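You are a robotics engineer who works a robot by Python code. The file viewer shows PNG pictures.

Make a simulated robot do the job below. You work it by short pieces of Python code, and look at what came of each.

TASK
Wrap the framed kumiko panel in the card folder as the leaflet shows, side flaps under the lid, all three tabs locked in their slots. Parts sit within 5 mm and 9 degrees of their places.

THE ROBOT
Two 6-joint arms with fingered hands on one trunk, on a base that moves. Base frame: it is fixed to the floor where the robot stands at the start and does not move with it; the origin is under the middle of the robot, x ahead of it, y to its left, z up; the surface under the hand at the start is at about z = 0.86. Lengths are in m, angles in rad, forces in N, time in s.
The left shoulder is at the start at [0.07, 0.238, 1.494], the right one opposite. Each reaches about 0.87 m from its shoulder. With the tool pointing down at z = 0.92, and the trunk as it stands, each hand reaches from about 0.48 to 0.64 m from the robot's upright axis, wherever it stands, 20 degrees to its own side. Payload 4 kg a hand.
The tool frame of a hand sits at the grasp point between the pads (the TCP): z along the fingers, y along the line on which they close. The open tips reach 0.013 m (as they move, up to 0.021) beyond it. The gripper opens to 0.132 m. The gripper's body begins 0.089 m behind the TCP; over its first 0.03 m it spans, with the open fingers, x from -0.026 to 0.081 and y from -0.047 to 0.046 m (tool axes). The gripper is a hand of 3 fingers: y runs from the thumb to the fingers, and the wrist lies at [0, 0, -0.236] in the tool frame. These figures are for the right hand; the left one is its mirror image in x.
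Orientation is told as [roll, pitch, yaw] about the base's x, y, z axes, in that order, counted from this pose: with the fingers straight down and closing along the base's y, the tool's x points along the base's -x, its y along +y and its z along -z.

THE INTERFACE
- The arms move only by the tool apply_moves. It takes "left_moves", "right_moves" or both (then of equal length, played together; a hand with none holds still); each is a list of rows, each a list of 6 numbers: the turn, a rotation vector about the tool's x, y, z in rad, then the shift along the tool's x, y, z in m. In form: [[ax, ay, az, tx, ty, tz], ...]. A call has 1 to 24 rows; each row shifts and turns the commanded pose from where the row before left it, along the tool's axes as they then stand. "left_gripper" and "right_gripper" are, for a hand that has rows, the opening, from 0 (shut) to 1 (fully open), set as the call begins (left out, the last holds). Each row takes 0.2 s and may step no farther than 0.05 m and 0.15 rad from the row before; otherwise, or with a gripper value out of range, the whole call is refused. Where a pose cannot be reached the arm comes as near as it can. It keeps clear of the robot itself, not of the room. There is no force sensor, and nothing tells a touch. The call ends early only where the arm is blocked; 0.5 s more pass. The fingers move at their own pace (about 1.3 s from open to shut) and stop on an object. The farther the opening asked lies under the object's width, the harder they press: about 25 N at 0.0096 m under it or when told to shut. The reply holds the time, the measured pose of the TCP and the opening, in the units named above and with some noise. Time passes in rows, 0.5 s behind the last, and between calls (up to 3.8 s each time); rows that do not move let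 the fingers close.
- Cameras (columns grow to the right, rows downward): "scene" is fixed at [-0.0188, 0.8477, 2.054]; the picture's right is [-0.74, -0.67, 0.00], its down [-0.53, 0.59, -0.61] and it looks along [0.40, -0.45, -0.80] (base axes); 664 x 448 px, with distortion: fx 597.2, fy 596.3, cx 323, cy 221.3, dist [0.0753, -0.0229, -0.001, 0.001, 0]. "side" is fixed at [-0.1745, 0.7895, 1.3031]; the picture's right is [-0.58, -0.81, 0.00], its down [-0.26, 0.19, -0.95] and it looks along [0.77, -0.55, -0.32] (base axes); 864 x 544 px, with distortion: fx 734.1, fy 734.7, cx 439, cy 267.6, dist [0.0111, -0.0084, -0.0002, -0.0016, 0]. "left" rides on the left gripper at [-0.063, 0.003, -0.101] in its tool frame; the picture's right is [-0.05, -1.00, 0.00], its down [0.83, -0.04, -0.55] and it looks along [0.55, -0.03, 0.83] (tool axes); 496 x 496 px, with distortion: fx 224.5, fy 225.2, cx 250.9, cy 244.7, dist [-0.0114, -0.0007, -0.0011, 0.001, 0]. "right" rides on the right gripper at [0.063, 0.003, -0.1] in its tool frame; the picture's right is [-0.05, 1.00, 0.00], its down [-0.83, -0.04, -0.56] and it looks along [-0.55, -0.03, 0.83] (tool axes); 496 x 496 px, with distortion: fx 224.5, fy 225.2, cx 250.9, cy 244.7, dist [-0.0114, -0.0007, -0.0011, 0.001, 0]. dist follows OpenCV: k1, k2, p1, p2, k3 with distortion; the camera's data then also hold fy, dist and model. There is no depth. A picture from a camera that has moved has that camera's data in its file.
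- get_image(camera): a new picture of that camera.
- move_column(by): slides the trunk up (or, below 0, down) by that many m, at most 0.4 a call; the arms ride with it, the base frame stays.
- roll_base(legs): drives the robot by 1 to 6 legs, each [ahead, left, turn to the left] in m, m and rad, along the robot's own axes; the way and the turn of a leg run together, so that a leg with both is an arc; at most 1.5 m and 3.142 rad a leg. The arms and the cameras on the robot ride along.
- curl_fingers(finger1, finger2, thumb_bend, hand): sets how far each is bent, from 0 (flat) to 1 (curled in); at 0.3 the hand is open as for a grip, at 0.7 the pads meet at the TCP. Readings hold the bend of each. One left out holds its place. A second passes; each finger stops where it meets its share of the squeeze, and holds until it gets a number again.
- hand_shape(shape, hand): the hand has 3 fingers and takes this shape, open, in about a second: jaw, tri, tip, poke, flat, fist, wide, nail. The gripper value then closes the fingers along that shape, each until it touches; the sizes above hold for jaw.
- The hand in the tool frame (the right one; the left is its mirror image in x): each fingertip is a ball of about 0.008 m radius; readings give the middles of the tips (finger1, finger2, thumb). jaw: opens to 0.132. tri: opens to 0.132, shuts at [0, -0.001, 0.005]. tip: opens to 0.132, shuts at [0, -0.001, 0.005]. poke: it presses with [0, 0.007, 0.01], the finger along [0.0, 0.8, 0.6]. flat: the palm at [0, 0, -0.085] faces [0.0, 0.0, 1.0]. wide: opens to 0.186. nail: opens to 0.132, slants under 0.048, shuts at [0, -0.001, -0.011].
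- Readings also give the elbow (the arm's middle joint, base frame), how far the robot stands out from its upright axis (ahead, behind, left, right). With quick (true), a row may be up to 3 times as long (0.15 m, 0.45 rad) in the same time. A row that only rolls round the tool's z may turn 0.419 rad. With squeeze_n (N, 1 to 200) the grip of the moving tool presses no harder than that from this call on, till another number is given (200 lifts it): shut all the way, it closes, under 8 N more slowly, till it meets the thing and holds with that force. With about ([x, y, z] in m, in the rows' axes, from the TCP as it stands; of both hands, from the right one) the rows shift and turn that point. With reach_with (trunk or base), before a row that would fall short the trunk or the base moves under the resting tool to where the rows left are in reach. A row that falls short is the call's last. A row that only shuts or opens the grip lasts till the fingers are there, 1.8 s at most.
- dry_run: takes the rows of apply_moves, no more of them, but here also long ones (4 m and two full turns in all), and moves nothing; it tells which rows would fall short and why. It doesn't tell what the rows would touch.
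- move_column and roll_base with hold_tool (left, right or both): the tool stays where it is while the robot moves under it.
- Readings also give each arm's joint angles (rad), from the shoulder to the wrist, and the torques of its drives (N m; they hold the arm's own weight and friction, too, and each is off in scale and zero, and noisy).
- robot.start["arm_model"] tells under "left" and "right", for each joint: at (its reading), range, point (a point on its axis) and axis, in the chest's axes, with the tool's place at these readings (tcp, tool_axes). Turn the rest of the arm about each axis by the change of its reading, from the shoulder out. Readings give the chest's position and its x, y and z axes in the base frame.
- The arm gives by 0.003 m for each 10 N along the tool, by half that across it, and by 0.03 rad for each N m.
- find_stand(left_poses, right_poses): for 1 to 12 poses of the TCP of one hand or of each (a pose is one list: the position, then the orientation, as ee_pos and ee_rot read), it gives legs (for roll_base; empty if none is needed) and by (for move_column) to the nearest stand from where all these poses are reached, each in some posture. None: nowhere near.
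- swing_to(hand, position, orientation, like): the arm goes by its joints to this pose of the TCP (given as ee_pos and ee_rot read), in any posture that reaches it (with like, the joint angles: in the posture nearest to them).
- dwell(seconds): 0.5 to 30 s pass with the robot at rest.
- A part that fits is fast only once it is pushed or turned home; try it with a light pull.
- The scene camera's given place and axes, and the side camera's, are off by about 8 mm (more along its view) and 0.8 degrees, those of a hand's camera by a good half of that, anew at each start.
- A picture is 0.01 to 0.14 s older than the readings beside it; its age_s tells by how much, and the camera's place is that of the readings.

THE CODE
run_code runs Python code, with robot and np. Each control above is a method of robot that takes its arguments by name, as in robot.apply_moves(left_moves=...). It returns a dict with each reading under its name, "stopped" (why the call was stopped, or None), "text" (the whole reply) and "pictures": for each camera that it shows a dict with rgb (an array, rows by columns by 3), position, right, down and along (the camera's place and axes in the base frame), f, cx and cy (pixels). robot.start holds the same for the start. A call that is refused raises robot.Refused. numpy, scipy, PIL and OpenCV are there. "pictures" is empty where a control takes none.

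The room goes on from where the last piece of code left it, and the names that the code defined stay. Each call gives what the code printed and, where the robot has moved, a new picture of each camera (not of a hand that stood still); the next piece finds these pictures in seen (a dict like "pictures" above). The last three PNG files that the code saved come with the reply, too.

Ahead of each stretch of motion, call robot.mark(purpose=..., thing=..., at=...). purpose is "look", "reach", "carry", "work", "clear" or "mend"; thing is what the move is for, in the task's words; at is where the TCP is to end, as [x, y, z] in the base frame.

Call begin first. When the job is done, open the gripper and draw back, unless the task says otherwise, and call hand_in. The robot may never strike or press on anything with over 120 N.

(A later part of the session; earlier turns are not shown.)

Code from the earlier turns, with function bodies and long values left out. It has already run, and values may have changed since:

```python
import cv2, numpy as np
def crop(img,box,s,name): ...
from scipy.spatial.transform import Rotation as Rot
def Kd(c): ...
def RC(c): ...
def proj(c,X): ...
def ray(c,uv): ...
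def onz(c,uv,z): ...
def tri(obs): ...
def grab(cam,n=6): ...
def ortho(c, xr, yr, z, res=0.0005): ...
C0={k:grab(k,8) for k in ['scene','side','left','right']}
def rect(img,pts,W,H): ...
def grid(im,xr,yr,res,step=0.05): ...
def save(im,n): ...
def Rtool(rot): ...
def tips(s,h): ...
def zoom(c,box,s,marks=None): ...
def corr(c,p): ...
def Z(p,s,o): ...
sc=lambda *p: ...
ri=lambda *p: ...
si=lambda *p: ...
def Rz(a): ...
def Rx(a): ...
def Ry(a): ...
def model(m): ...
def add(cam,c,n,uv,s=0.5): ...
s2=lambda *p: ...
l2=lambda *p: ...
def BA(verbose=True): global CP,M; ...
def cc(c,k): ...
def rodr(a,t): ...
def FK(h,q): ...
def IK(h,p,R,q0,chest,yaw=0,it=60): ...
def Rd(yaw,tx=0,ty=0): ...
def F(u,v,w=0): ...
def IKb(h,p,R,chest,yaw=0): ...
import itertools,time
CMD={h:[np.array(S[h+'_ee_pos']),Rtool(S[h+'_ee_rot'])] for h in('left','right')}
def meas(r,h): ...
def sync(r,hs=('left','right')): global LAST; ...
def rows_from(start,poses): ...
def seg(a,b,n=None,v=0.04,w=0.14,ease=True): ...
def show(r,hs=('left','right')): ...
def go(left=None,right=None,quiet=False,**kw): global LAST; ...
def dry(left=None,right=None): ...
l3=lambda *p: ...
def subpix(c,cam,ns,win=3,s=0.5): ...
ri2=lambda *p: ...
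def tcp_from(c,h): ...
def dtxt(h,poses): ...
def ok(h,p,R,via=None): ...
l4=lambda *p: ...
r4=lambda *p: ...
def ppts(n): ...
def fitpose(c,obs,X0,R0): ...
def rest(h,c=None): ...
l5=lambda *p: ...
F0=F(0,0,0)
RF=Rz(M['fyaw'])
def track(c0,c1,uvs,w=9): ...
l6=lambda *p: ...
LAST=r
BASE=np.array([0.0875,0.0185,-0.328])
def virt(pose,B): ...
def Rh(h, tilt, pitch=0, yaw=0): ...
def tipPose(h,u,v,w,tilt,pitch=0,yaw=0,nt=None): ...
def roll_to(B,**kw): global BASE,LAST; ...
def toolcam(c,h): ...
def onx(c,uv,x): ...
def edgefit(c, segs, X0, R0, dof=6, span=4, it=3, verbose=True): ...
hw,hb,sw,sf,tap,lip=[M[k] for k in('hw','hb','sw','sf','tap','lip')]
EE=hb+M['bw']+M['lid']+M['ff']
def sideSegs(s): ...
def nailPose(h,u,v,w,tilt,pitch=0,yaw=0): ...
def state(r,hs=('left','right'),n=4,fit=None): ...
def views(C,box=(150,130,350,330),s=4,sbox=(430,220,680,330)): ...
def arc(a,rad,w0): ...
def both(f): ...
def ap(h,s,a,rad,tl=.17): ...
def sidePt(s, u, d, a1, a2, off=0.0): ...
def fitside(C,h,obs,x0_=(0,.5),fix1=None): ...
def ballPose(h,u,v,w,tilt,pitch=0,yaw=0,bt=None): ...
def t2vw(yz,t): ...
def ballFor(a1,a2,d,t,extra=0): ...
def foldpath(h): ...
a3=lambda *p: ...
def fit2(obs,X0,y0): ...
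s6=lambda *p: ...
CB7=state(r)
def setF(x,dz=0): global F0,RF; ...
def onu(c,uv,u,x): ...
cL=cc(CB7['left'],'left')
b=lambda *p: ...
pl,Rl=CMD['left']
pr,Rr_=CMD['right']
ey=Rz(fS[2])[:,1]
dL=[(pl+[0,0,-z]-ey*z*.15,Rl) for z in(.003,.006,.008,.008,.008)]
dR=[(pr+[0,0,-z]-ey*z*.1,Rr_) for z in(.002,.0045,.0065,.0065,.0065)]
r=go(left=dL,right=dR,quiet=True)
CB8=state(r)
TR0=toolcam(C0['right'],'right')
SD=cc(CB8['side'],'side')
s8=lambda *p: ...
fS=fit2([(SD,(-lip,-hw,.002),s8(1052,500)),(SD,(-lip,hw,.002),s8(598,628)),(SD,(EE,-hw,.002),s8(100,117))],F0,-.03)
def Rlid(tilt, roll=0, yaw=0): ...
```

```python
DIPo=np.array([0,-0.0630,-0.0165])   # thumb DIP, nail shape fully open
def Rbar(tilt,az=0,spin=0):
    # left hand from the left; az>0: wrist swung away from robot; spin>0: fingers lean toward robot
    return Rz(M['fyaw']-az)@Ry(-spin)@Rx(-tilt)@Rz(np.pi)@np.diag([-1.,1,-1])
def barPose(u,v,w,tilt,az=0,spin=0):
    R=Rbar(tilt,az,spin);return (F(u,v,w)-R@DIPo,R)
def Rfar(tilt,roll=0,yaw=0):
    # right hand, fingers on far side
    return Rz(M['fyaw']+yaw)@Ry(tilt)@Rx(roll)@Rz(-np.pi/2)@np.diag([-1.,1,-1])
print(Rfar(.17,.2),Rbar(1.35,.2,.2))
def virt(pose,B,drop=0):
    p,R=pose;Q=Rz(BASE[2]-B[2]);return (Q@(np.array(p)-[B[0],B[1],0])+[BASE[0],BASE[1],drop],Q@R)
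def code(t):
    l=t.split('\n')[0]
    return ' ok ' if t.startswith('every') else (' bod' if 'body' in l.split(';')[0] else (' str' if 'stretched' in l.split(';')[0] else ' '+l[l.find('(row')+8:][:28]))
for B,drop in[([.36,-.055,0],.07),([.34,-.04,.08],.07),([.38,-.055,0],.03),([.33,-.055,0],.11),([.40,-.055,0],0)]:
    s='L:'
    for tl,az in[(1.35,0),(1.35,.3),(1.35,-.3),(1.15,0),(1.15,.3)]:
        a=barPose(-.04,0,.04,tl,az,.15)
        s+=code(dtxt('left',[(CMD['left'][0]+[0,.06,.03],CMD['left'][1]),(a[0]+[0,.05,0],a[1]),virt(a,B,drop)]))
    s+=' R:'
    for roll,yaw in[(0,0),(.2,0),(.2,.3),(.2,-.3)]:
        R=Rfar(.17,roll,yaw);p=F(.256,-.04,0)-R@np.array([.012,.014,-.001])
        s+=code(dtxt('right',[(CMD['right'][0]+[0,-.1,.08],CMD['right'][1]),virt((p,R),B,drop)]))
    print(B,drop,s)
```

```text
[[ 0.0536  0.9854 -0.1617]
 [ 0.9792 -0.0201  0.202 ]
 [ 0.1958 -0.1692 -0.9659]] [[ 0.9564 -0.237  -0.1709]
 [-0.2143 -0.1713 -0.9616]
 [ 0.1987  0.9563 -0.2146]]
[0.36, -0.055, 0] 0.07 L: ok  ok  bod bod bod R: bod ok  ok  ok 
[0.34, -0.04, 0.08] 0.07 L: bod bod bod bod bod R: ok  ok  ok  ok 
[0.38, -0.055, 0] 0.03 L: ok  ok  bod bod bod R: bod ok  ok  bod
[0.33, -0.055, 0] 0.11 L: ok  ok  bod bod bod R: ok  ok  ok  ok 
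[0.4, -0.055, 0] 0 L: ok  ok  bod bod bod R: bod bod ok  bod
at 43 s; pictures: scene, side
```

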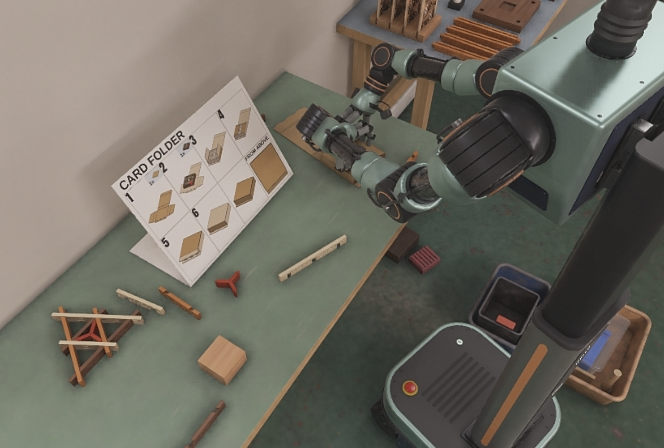

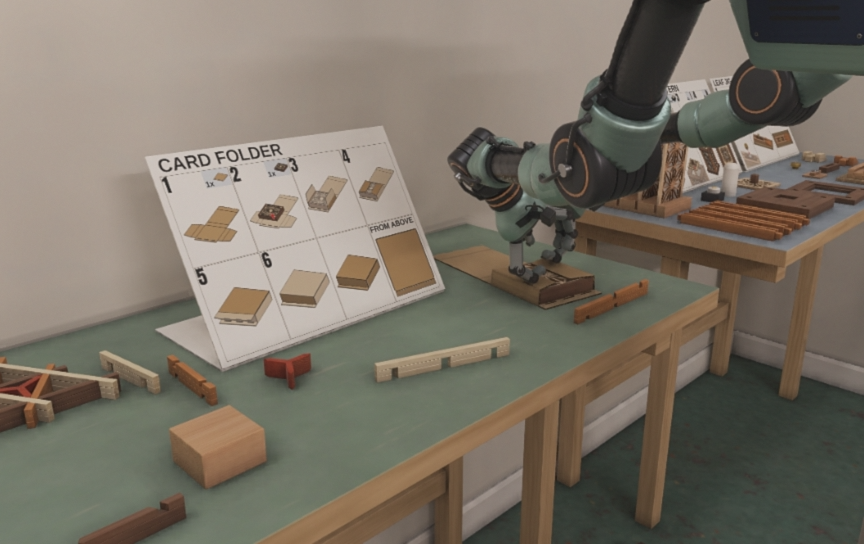

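```python
DIP33=np.array([0,-0.0494,-0.0175])
def uvw(X): return RF.T@(np.array(X)-F0)
for h in('left','right'): print(h,'cmd DIP',uvw(CMD[h][0]+CMD[h][1]@DIP33),'act',uvw(tcp_from(CB8[h],h)[0]+tcp_from(CB8[h],h)[1]@DIP33))
def about(a,b,pt,n):
    # interpolate so that tool point pt moves straight
    out=[];A=a[0]+a[1]@pt;B_=b[0]+b[1]@pt
    for (x,R) in seg((A,a[1]),(B_,b[1]),n=n): out.append((x-R@pt,R))
    return out
def bp(u,v,w,tilt,az,spin,pt): R=Rbar(tilt,az,spin);return (F(u,v,w)-R@pt,R)
l1=bp(-.033,.040,.041,1.12,.15,.15,DIP33)
L1=about(CMD['left'],l1,DIP33,6)
dR=CMD['right'][0]+CMD['right'][1]@DIP33+[0,0,.003]
for pit in(0,-.06,-.12):
    Rn=Rz(M['fyaw']-.03)@Ry(pit)@Rx(.92)@np.diag([-1.,1,-1])
    R1=about(CMD['right'],(dR-Rn@DIP33,Rn),DIP33,6)
    DIP72=np.array([0,-0.055,-0.0168])
    l2=bp(-.035,-.005,.046,1.38,.15,.35,DIP72)
    L2=about(l1,l2,DIP72,6)
    t=robot.dry_run(left_moves=rows_from(CMD['left'],L1+L2),right_moves=rows_from(CMD['right'],R1+[R1[-1]]*6))['text'];print(pit,t)
    if t.startswith('every'):break
for nm,(p,R),pts in(('left',l2,[[.024,.064,.01],[.024,.068,-.02],[.024,.064,-.05]]),('right',R1[-1],[[.063,.003,-.1],[.081,.018,-.085],[.024,.058,-.02]])):
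    print(nm,[uvw(p+R@np.array(x)).round(3) for x in pts],'wrist',p+R@[0,0,-.236])
for B,drop in[([.335,-.05,0],.11),([.23,-.02,-.05],.11),([.128,.012,-.1],.11),([.23,-.02,-.05],0),([.335,-.05,0],0)]:
    print(B,drop,code(dtxt('left',[l1,(l2[0]+[0,.05,0],l2[1]),virt(l2,B,drop)])))
```

```text
left cmd DIP [-0.0291  0.0516  0.0333] act [-0.0294  0.0523  0.038 ]
right cmd DIP [ 0.0268 -0.0538  0.034 ] act [ 0.0275 -0.052   0.037 ]
0 every row is in reach
left fingertips at the last pose, as now bent (base frame): [[0.61, -0.068, 0.981], [0.632, -0.072, 0.99], [0.643, -0.061, 0.93]]
right fingertips at the last pose, as now bent (base frame): [[0.704, -0.048, 0.958], [0.728, -0.049, 0.958], [0.714, -0.086, 0.912]]
left [array([-0.058, -0.051,  0.159]), array([-0.057, -0.022,  0.168]), array([-0.053,  0.008,  0.17 ])] wrist [0.656  0.1539 0.9974]
right [array([-0.037, -0.086,  0.129]), array([-0.055, -0.064,  0.132]), array([0.005, 0.01 , 0.124])] wrist [ 0.7071 -0.2472  1.0702]
[0.335, -0.05, 0] 0.11  ok 
[0.23, -0.02, -0.05] 0.11  ok 
[0.128, 0.012, -0.1] 0.11  ok 
[0.23, -0.02, -0.05] 0  ok 
[0.335, -0.05, 0] 0  ok
at 43 s; pictures: scene, side
```

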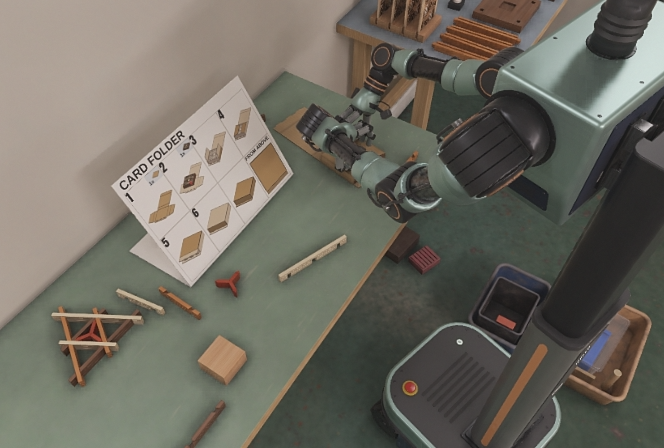

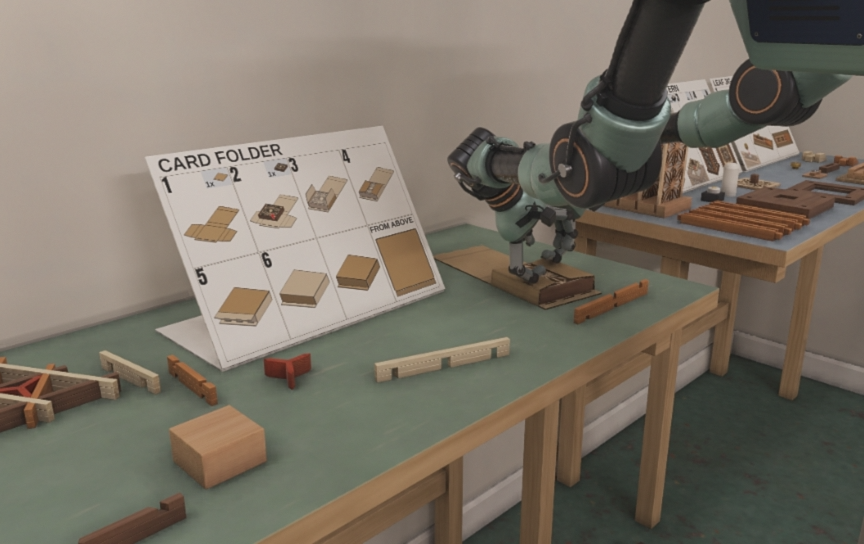

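```python
robot.mark(purpose='work',thing='side flaps of the card folder (hold both down)',at=[float(x) for x in l2[0]])
r=go(left=L1,right=R1,quiet=True)
if not r['stopped']:
    r=go(left=L2,left_gripper=.72,quiet=True)
print(r['left_fingertips'],r['left_joint torques'],r['right_joint torques'])
CB9={k:grab(k,6) for k in('left','right','side')}
p,R=tcp_from(CB9['left'],'left');print('tip',uvw(p+R@np.array(r['left_fingertips'][2])),'dip',uvw(p+R@DIP72))
save(zoom(CB9['side'],(450,200,650,330),7),'a.png')
save(zoom(CB9['left'],(200,100,496,420),3.5),'b.png')
```

```text
[[-0.0119, 0.0549, 0.0047], [0.0113, 0.0552, 0.0047], [0.0003, -0.0633, 0.0023]] [15.42, -5.65, -1.16, 3.47, 0.78, -0.87, -0.17] [11.1, -3.06, -0.27, 3.66, 0.66, -0.2, -0.18]
tip [-0.0331 -0.023   0.0364] dip [-0.0348 -0.0054  0.0475]
at 48 s; pictures: scene, right, left, side, a.png, b.png
```

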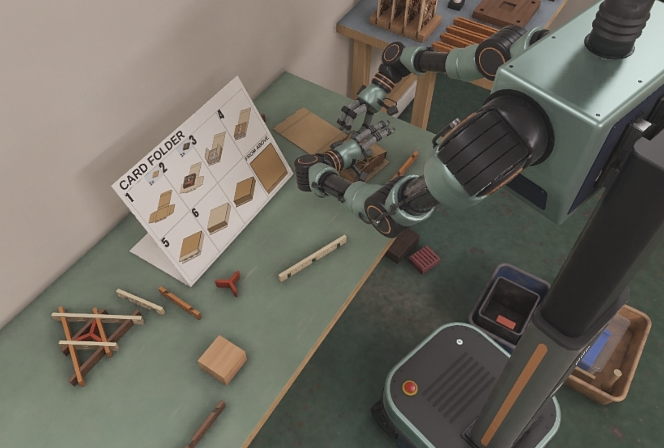

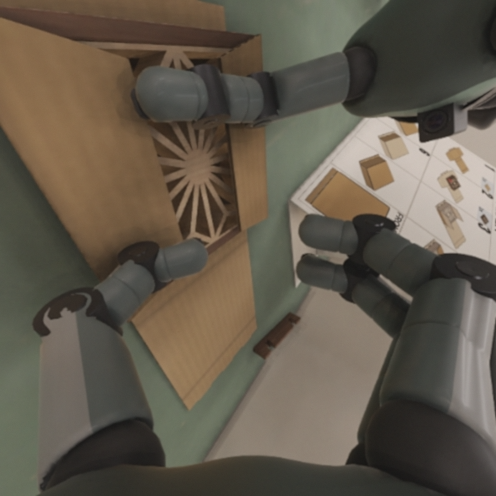

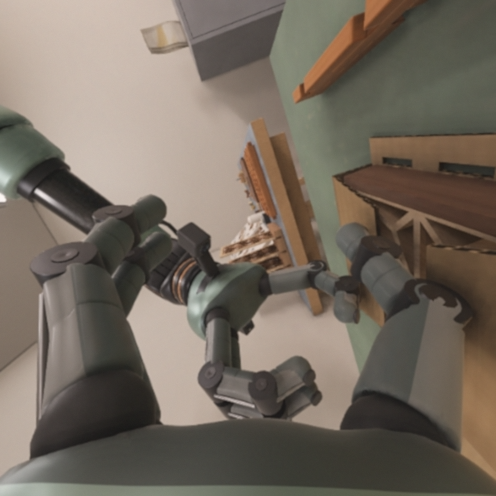

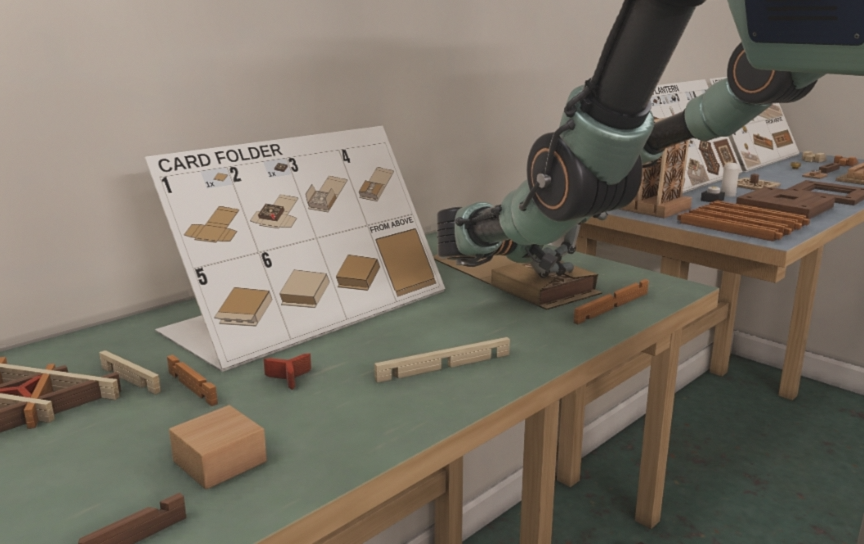

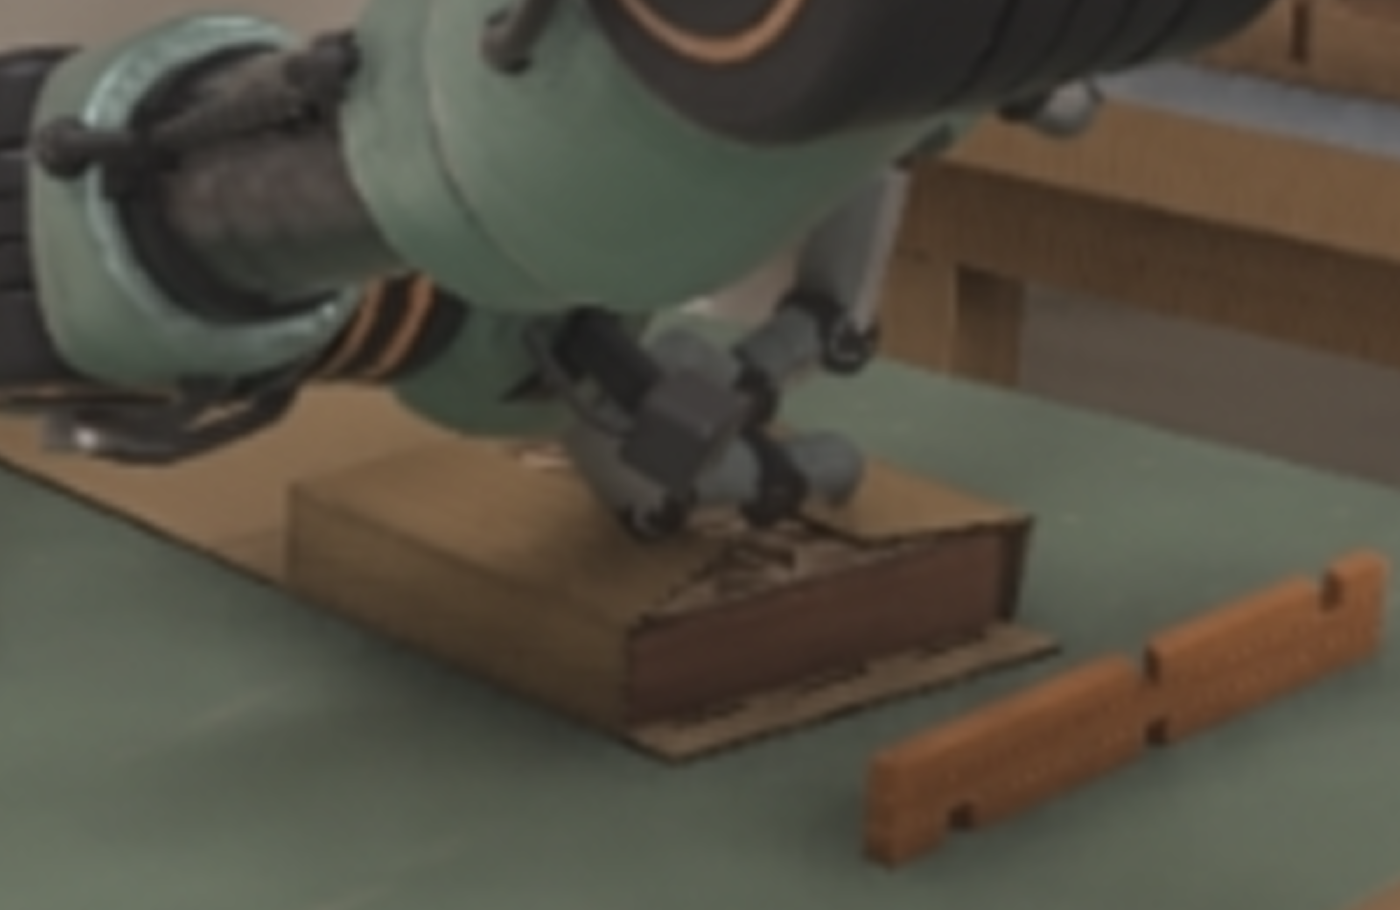

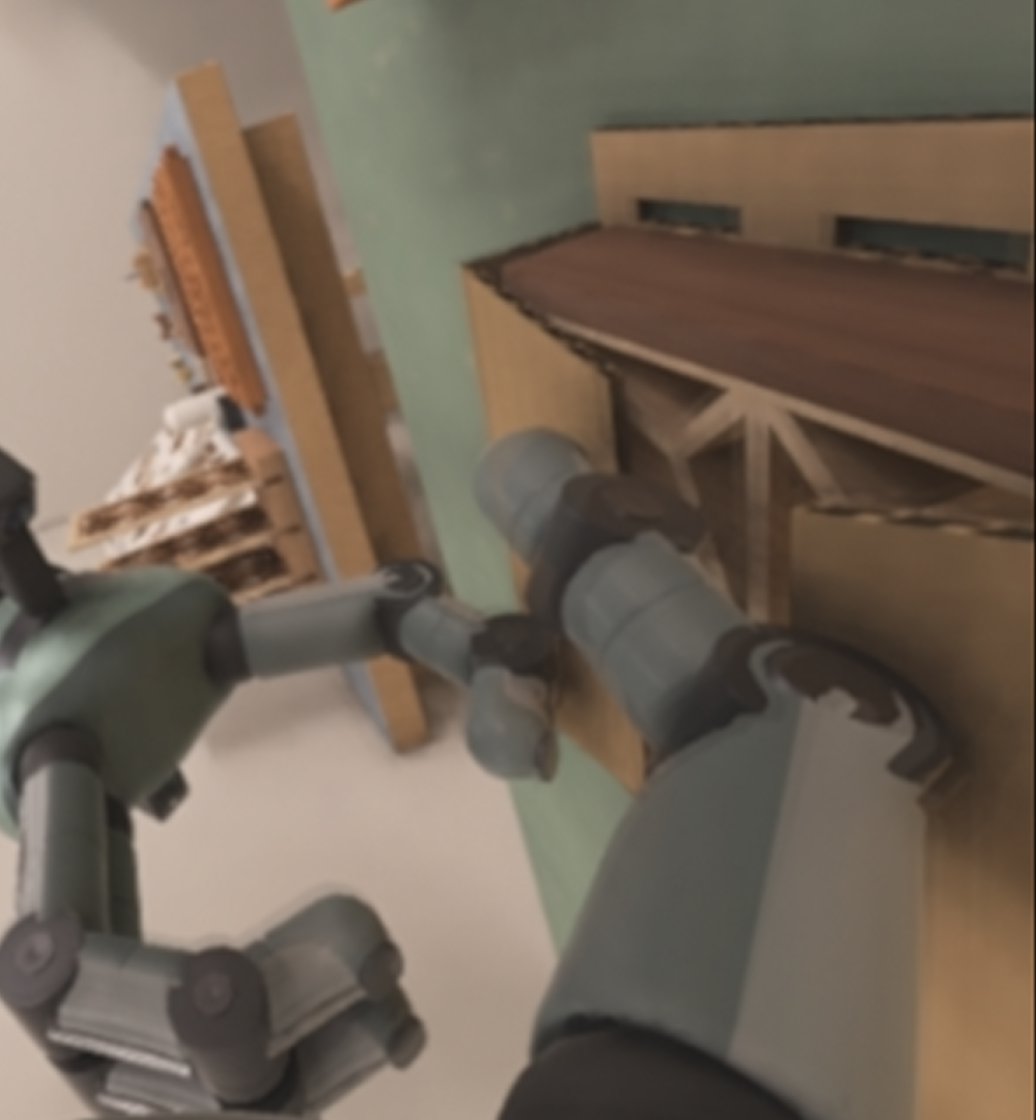

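```python
SD=cc(CB9['side'],'side');cL=cc(CB9['left'],'left');cR=cc(CB9['right'],'right')
s7=lambda *p:Z(p,7,(450,200));b=lambda *p:Z(p,3.5,(200,100))
fS=fit2([(SD,(-lip,-hw,.002),s7(1062,647)),(SD,(-lip,hw,.002),s7(676,760)),(cL,(-lip,-hw,.002),b(591,131)),(cR,(EE,-hw,.002),(188,409))],F0,-.02)
for n,a_,b_ in[('R edge f',b(617,376),s7(860,542)),('R hinge f',b(463,265),s7(1033,518))]:
    X,e=tri([(cL,a_),(SD,b_)]);print(n,uvw(X),e)
print('L edge',onu(cL,[b(793,510)],-tap,fS),'R edge',onu(cL,[b(617,376)],-tap,fS),'R hinge',onu(SD,[s7(1033,518)],-hb+.001,fS),'L hinge',onu(SD,[s7(627,632)],-hb+.001,fS))
TL=toolcam(CB9['left'],'left');p,R=tcp_from(CB9['left'],'left')
for n,uv,x in[('PIP',b(835,690),-.0105),('DIP',b(632,512),-.009),('tip',b(535,485),0)]:
    q=onx(TL,[uv],x)[0];q[0]=0;print(n,q,uvw(p+R@q))
```

```text
[ 0.6887 -0.0506 -0.0113] res [-0.  -0.4 -0.3 -0.5 -0.1 -0.2  0.1 -0. ]
R edge f [-0.0496 -0.0224  0.0288] [array([-0.1, -0. ]), array([-0.,  0.])]
R hinge f [-0.0595 -0.0706  0.028 ] [array([-0.3,  0.1]), array([-0. ,  0.1])]
L edge [[-0.0487  0.0199  0.0365]] R edge [[-0.0487 -0.0225  0.0274]] R hinge [[-0.0607 -0.068   0.0285]] L hinge [[-0.0607  0.064   0.0274]]
PIP [ 0.     -0.0608 -0.0534] [-0.0297  0.0313  0.0489]
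DIP [ 0.     -0.0577 -0.0204] [-0.0336 -0.0015  0.0457]
tip [ 0.     -0.0556  0.001 ] [-0.0361 -0.0228  0.0436]
at 48 s; pictures: none, as the robot has not moved
```

```python
setF(fS);ey=RF[:,1];ex=RF[:,0];ez=np.array([0,0,1.])
pl,Rl=CMD['left'];pr,Rr_=CMD['right']
dL=[(pl-ey*a-ez*z,Rl) for a,z in((.002,0),(.004,.001),(.006,.003),(.006,.0065))]
dR=[(pr+ey*a,Rr_) for a in(.003,.006,.007,.007)]
r=go(left=dL,right=dR,quiet=True)
print(r['left_fingertips'],r['left_joint torques'],r['right_joint torques'])
CC={k:grab(k,6) for k in('left','right','side')}
p,R=tcp_from(CC['left'],'left');print('tip',uvw(p+R@np.array(r['left_fingertips'][2])),'err',p-CMD['left'][0])
save(np.hstack([zoom(CC['side'],(480,240,620,320),7),zoom(CC['left'],(310,140,496,326),560/186)]),'a.png')
```

```text
[[-0.0119, 0.0549, 0.0047], [0.0113, 0.0552, 0.0047], [0.0003, -0.054, 0.0043]] [14.3, -2.58, -1.11, 2.76, 0.13, -0.16, -0.15] [11.43, -2.05, -0.52, 3.77, 0.62, -0.64, -0.12]
tip [-0.0367 -0.0305  0.0384] err [ 0.0001 -0.0006  0.0015]
at 49 s; pictures: scene, right, left, side, a.png
```

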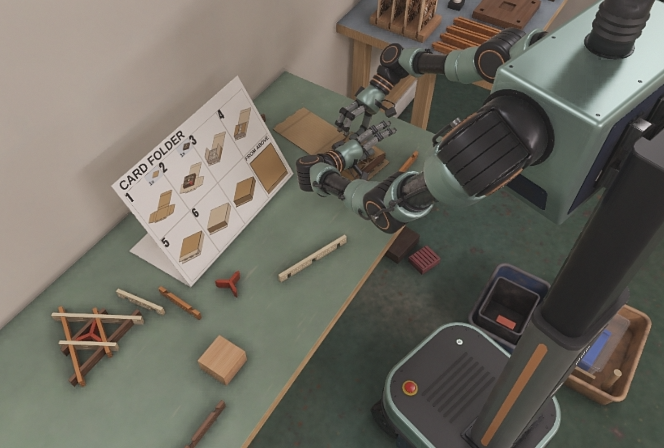

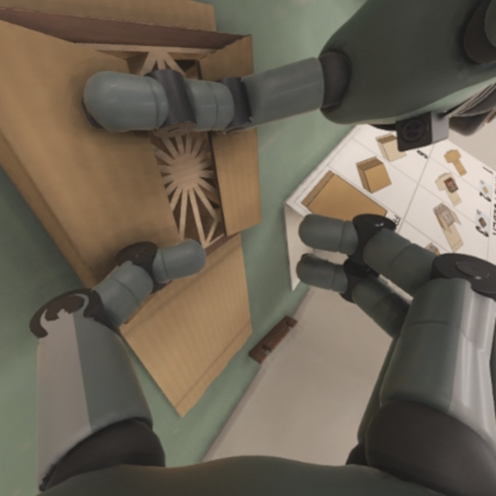

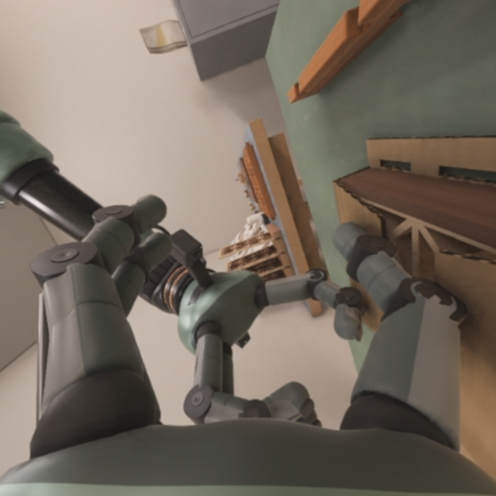

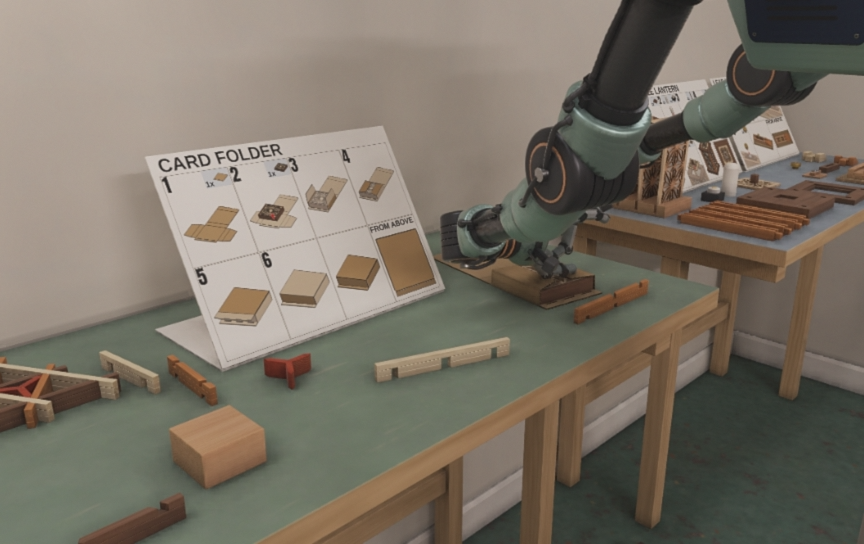

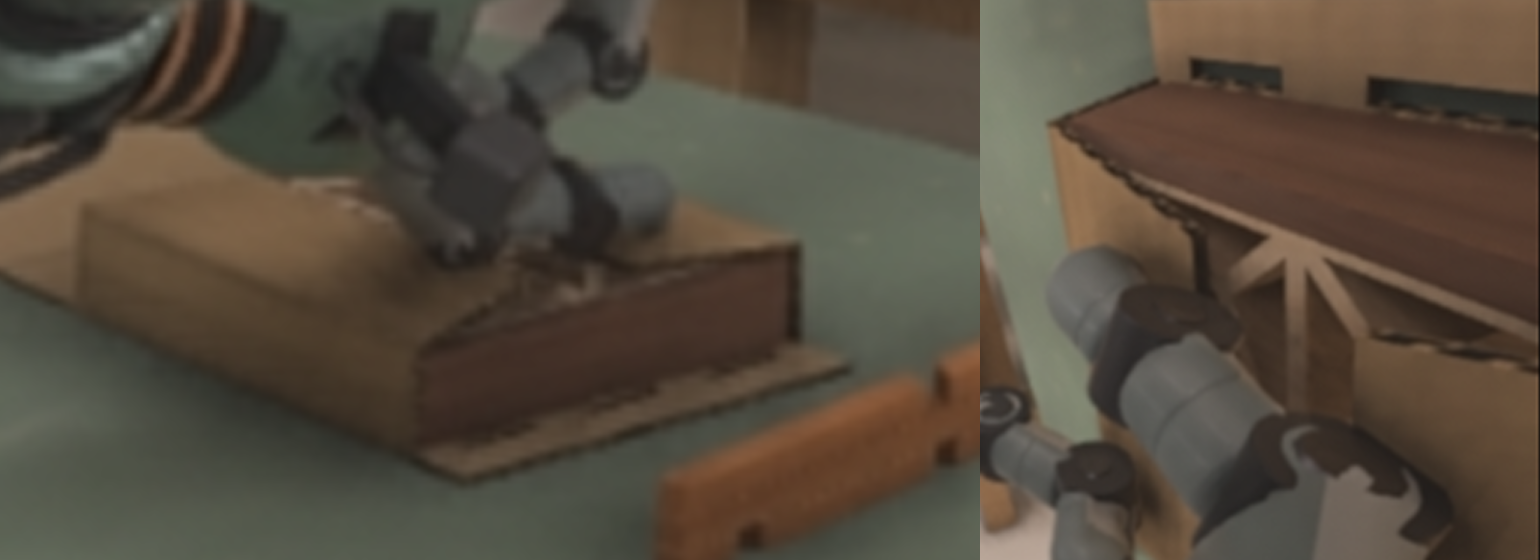

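```python
pr,Rr_=CMD['right']
a=(pr+ez*.02-ey*.012,Rr_)
Rg=Rz(-0.099)@Rfar(.17,.2);b_=(np.array([0.728,-0.15,1.02]),Rg)
ps=[(pr+ez*.008-ey*.002,Rr_),a]+[ (p+ (ez*.02-ey*.025)*np.sin(np.pi*(i+1)/13),R) for i,(p,R) in enumerate(seg(a,b_,n=13))]
t=dtxt('right',ps);print(t)
if t.startswith('every'):
    robot.mark(purpose='reach',thing='lid of the card folder',at=[0.95,-0.10,0.90])
    r=go(right=ps)
    CD={k:grab(k,6) for k in('left','right','side')}
    save(np.hstack([zoom(CD['side'],(480,240,620,320),7),zoom(CD['left'],(310,140,496,326),560/186)]),'a.png')
```

```text
every row is in reach
right fingertips at the last pose, as now bent (base frame): [[0.76, -0.142, 1.029], [0.757, -0.165, 1.024], [0.697, -0.147, 1.036]]
Traceback (most recent call last):
  File "code52", line 9, in <module>
    r=go(right=ps)
  File "code12", line 35, in go
    r=robot.apply_moves(**a,**kw);LAST=r
Refused: row 4 steps farther than a row can; nothing moved
at 49 s; pictures: scene, side
```

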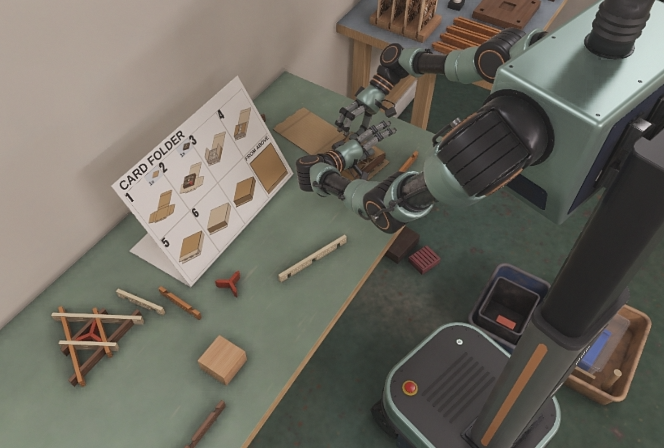

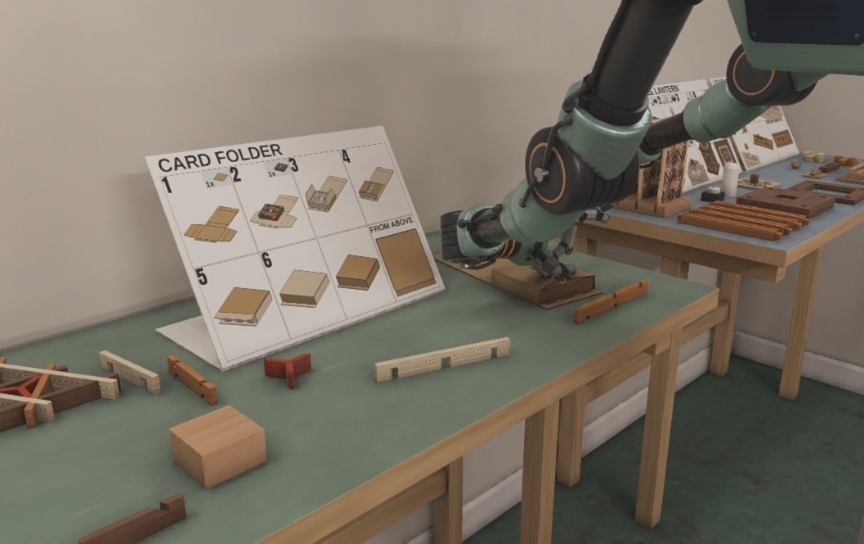

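```python
sg_=seg(a,b_,w=.145);n=len(sg_)
ps=[(pr+ez*.008-ey*.002,Rr_),a]+[(p+(ez*.02-ey*.025)*np.sin(np.pi*(i+1)/n),R) for i,(p,R) in enumerate(sg_)]
t=dtxt('right',ps);print(n,t)
if t.startswith('every'):
    r=go(right=ps)
    CD={k:grab(k,6) for k in('left','right','side')}
    save(np.hstack([zoom(CD['side'],(480,240,620,320),7),zoom(CD['left'],(310,140,496,326),560/186)]),'a.png')
```

```text
14 every row is in reach
right fingertips at the last pose, as now bent (base frame): [[0.76, -0.142, 1.028], [0.757, -0.165, 1.024], [0.698, -0.147, 1.036]]
t 52.8 stopped None
right pos [ 0.7274 -0.1488  1.0201] err mm [-0.6  1.2  0.1] roterr [-0.001 -0.004  0.013] w 0.0432 q [0.894, -0.164, 0.0, 0.768, 0.122, -1.803, 0.171] tq [14.15, -2.44, 0.08, 6.43, 0.59, -0.21, -0.24]
at 53 s; pictures: scene, right, side, a.png
```

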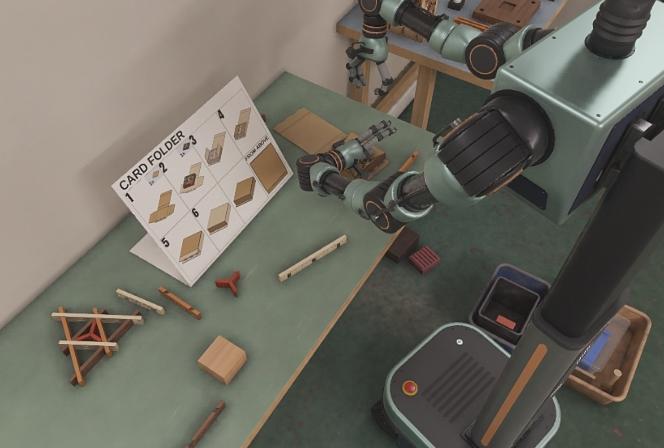

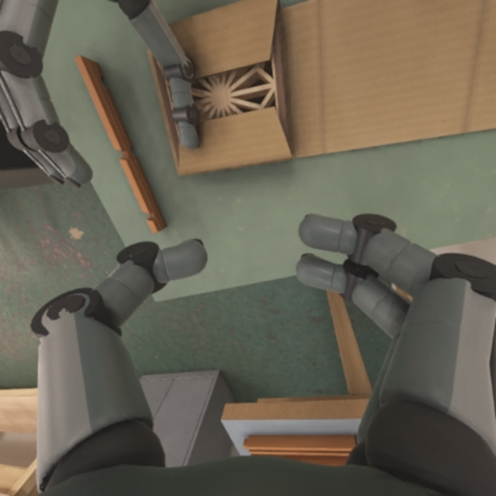

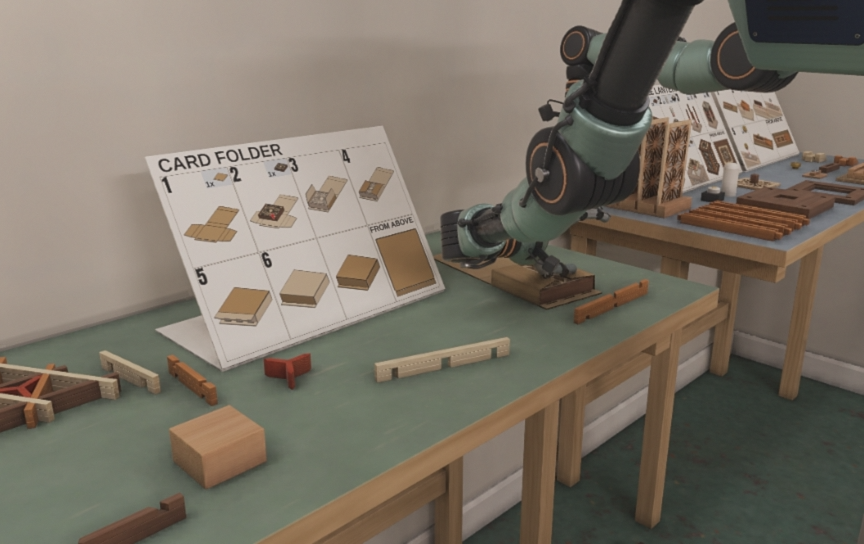

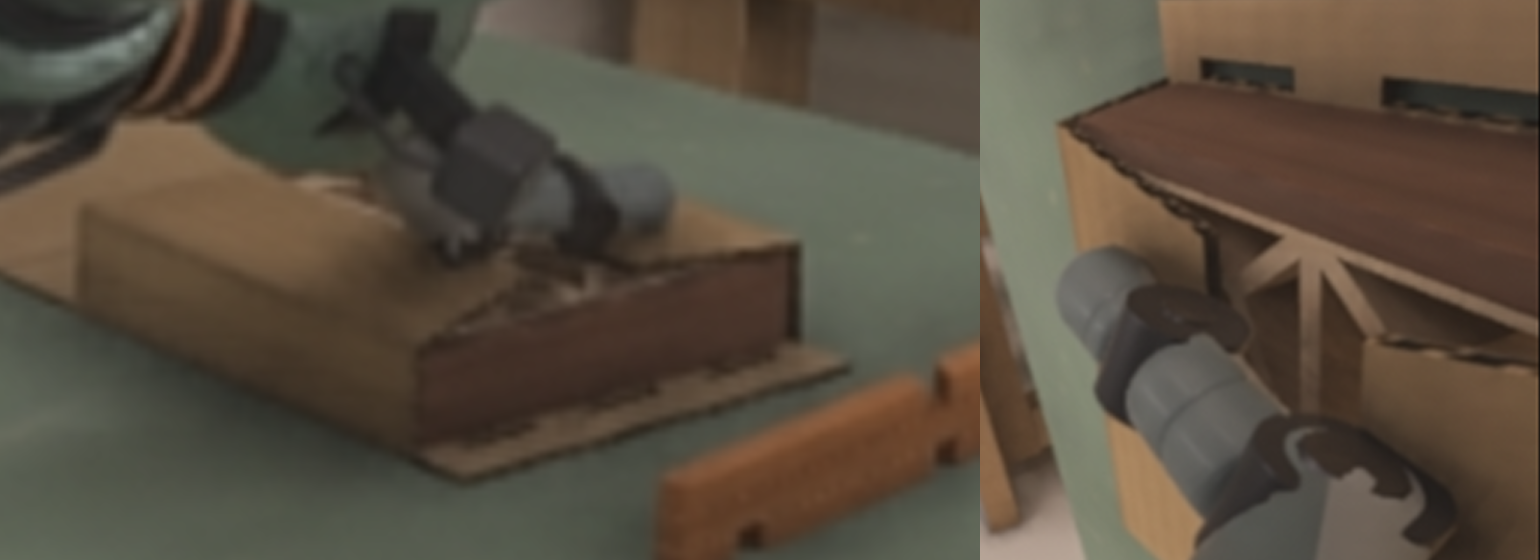

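```python
pL0=tcp_from(CD['left'],'left')
r=roll_to([0.335,-0.048,0.0],hold_tool='left')
c=grab('left',2);p,R=tcp_from(c,'left');print('drift',p-pL0[0],Rot.from_matrix(R@pL0[1].T).as_rotvec(),r['left_joint torques'],r['left_elbow'],r['right_elbow'])
print(r['text'][-420:])
CE={k:grab(k,6) for k in('left','right','side')}
save(np.hstack([zoom(CE['side'],(480,240,620,320),7),zoom(CE['left'],(310,140,496,326),560/186)]),'a.png')
```

```text
None [ 0.3366 -0.0496  0.001 ] [0.6342, -0.0818, 0.9526] [0.95, -0.1469, 1.0201]
drift [0.0025 0.002  0.0006] [-0.0053  0.0059  0.008 ] [3.46, -1.2, -1.08, 2.08, -0.57, 0.68, -0.11] [0.3613, 0.1526, 1.107] [0.6721, -0.2366, 1.2509]
oint angles: [0.901, -0.162, 0.0, 0.752, 0.124, -1.794, 0.169]
right_joint torques: [14.38, -2.35, -0.35, 5.55, 0.54, -0.32, -0.2]
right_elbow: [0.6721, -0.2366, 1.2509]
trunk travel left (down, up): [-0.869, 0.071]
robot x, y, heading: [0.3366, -0.0496, 0.001]
stands out: [0.7, 0.261, 0.298, 0.301]
chest position: [0.3385, -0.0504, 1.4229]
chest axes: [[1.0, 0.0017, -0.0016], [-0.0017, 1.0, 0.0], [0.0016, 0.0, 1.0]]
at 58 s; pictures: scene, right, side, a.png
```

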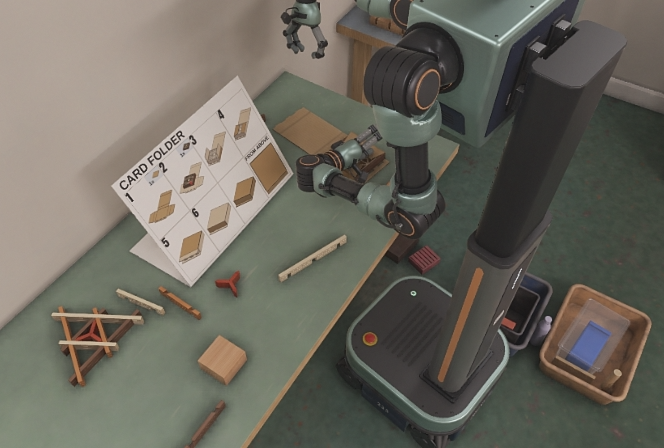

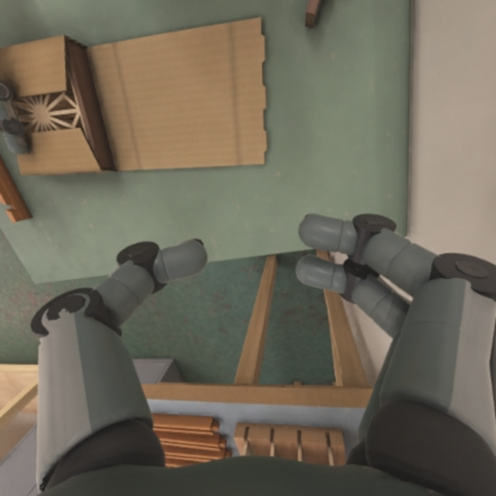

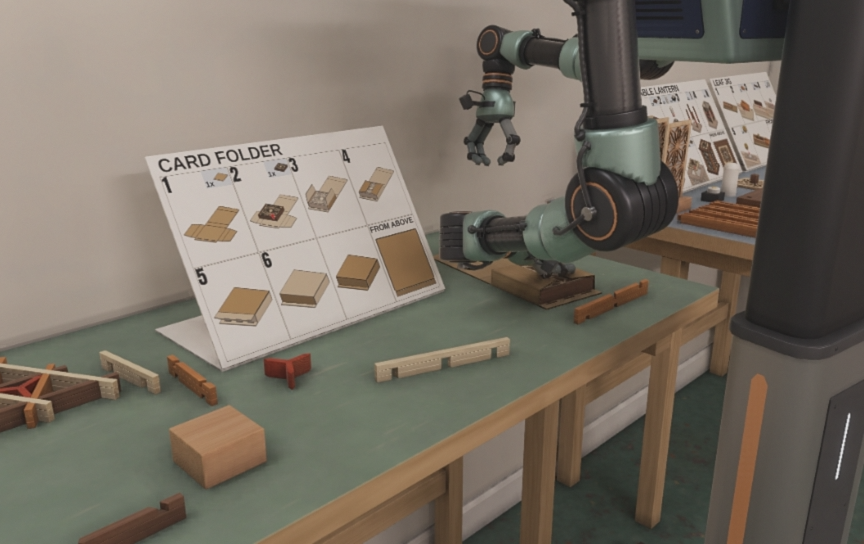

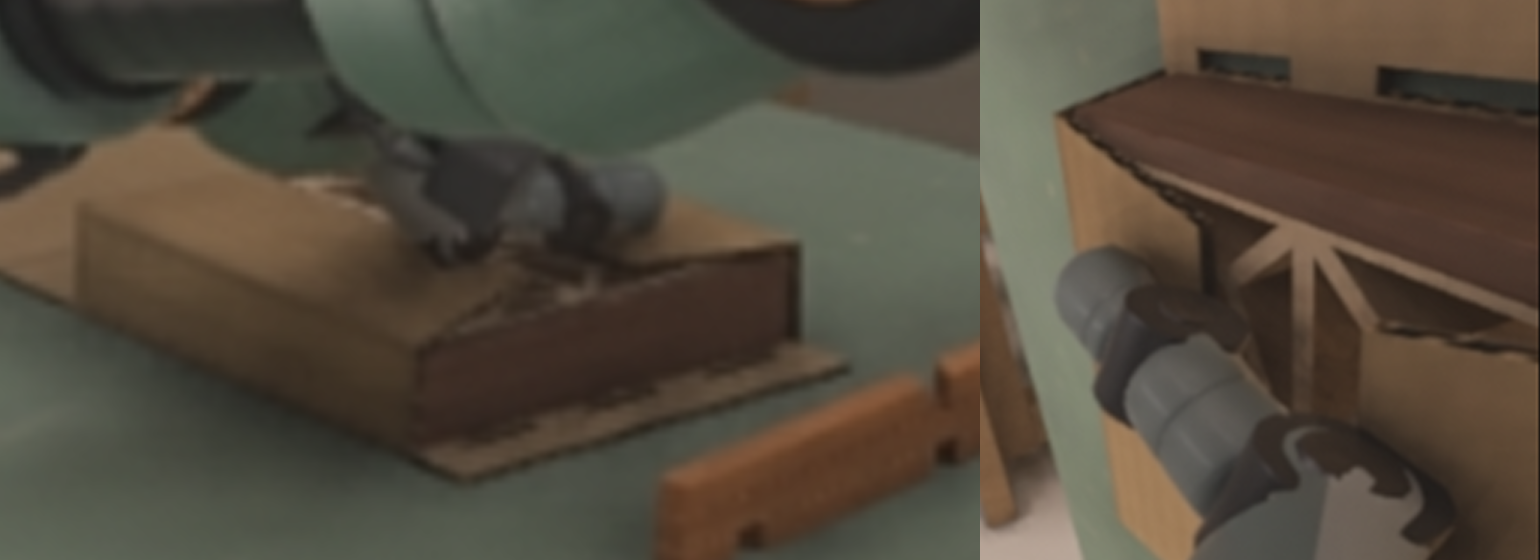

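```python
r=robot.move_column(by=-0.11,hold_tool='left');LAST=r;print(r['stopped'],r['left_ee_pos'],r['right_ee_pos'],r['left_elbow'],r['right_elbow'],r['left_joint torques'],r['chest position'])
CF={k:grab(k,6) for k in('left','right','side')}
p,R=tcp_from(CF['left'],'left');print('drift',p-pL0[0],Rot.from_matrix(R@pL0[1].T).as_rotvec())
def orthoF(c,ur,vr,w,res):
    us=np.arange(ur[0],ur[1],res);vs=np.arange(vr[1],vr[0],-res);U,V=np.meshgrid(us,vs)
    X=F0+np.stack([U,V,np.full_like(U,w)],-1)@RF.T;uv=proj(c,X).astype(np.float32)
    return cv2.remap(c['rgb'],uv[...,0],uv[...,1],cv2.INTER_CUBIC)
ur=(0.04,0.28);vr=(-.08,.08)
ims=[orthoF(cc(C['right'],'right'),ur,vr,.002,.00025) for C in(CE,CF)]
save(np.vstack(ims),'a.png')
save(np.hstack([zoom(CF['side'],(480,240,620,320),7),zoom(CF['left'],(310,140,496,326),560/186)]),'b.png')
```

```text
None [0.6332, -0.0831, 0.9528] [0.9505, -0.1475, 0.9095] [0.3373, 0.1327, 1.0046] [0.6721, -0.2355, 1.1397] [3.53, -2.81, -0.98, 3.08, 0.19, -0.1, -0.13] [0.3388, -0.0511, 1.3133]
drift [0.0039 0.0017 0.0012] [-0.0043  0.0031  0.0084]
at 60 s; pictures: scene, right, side, a.png, b.png
```

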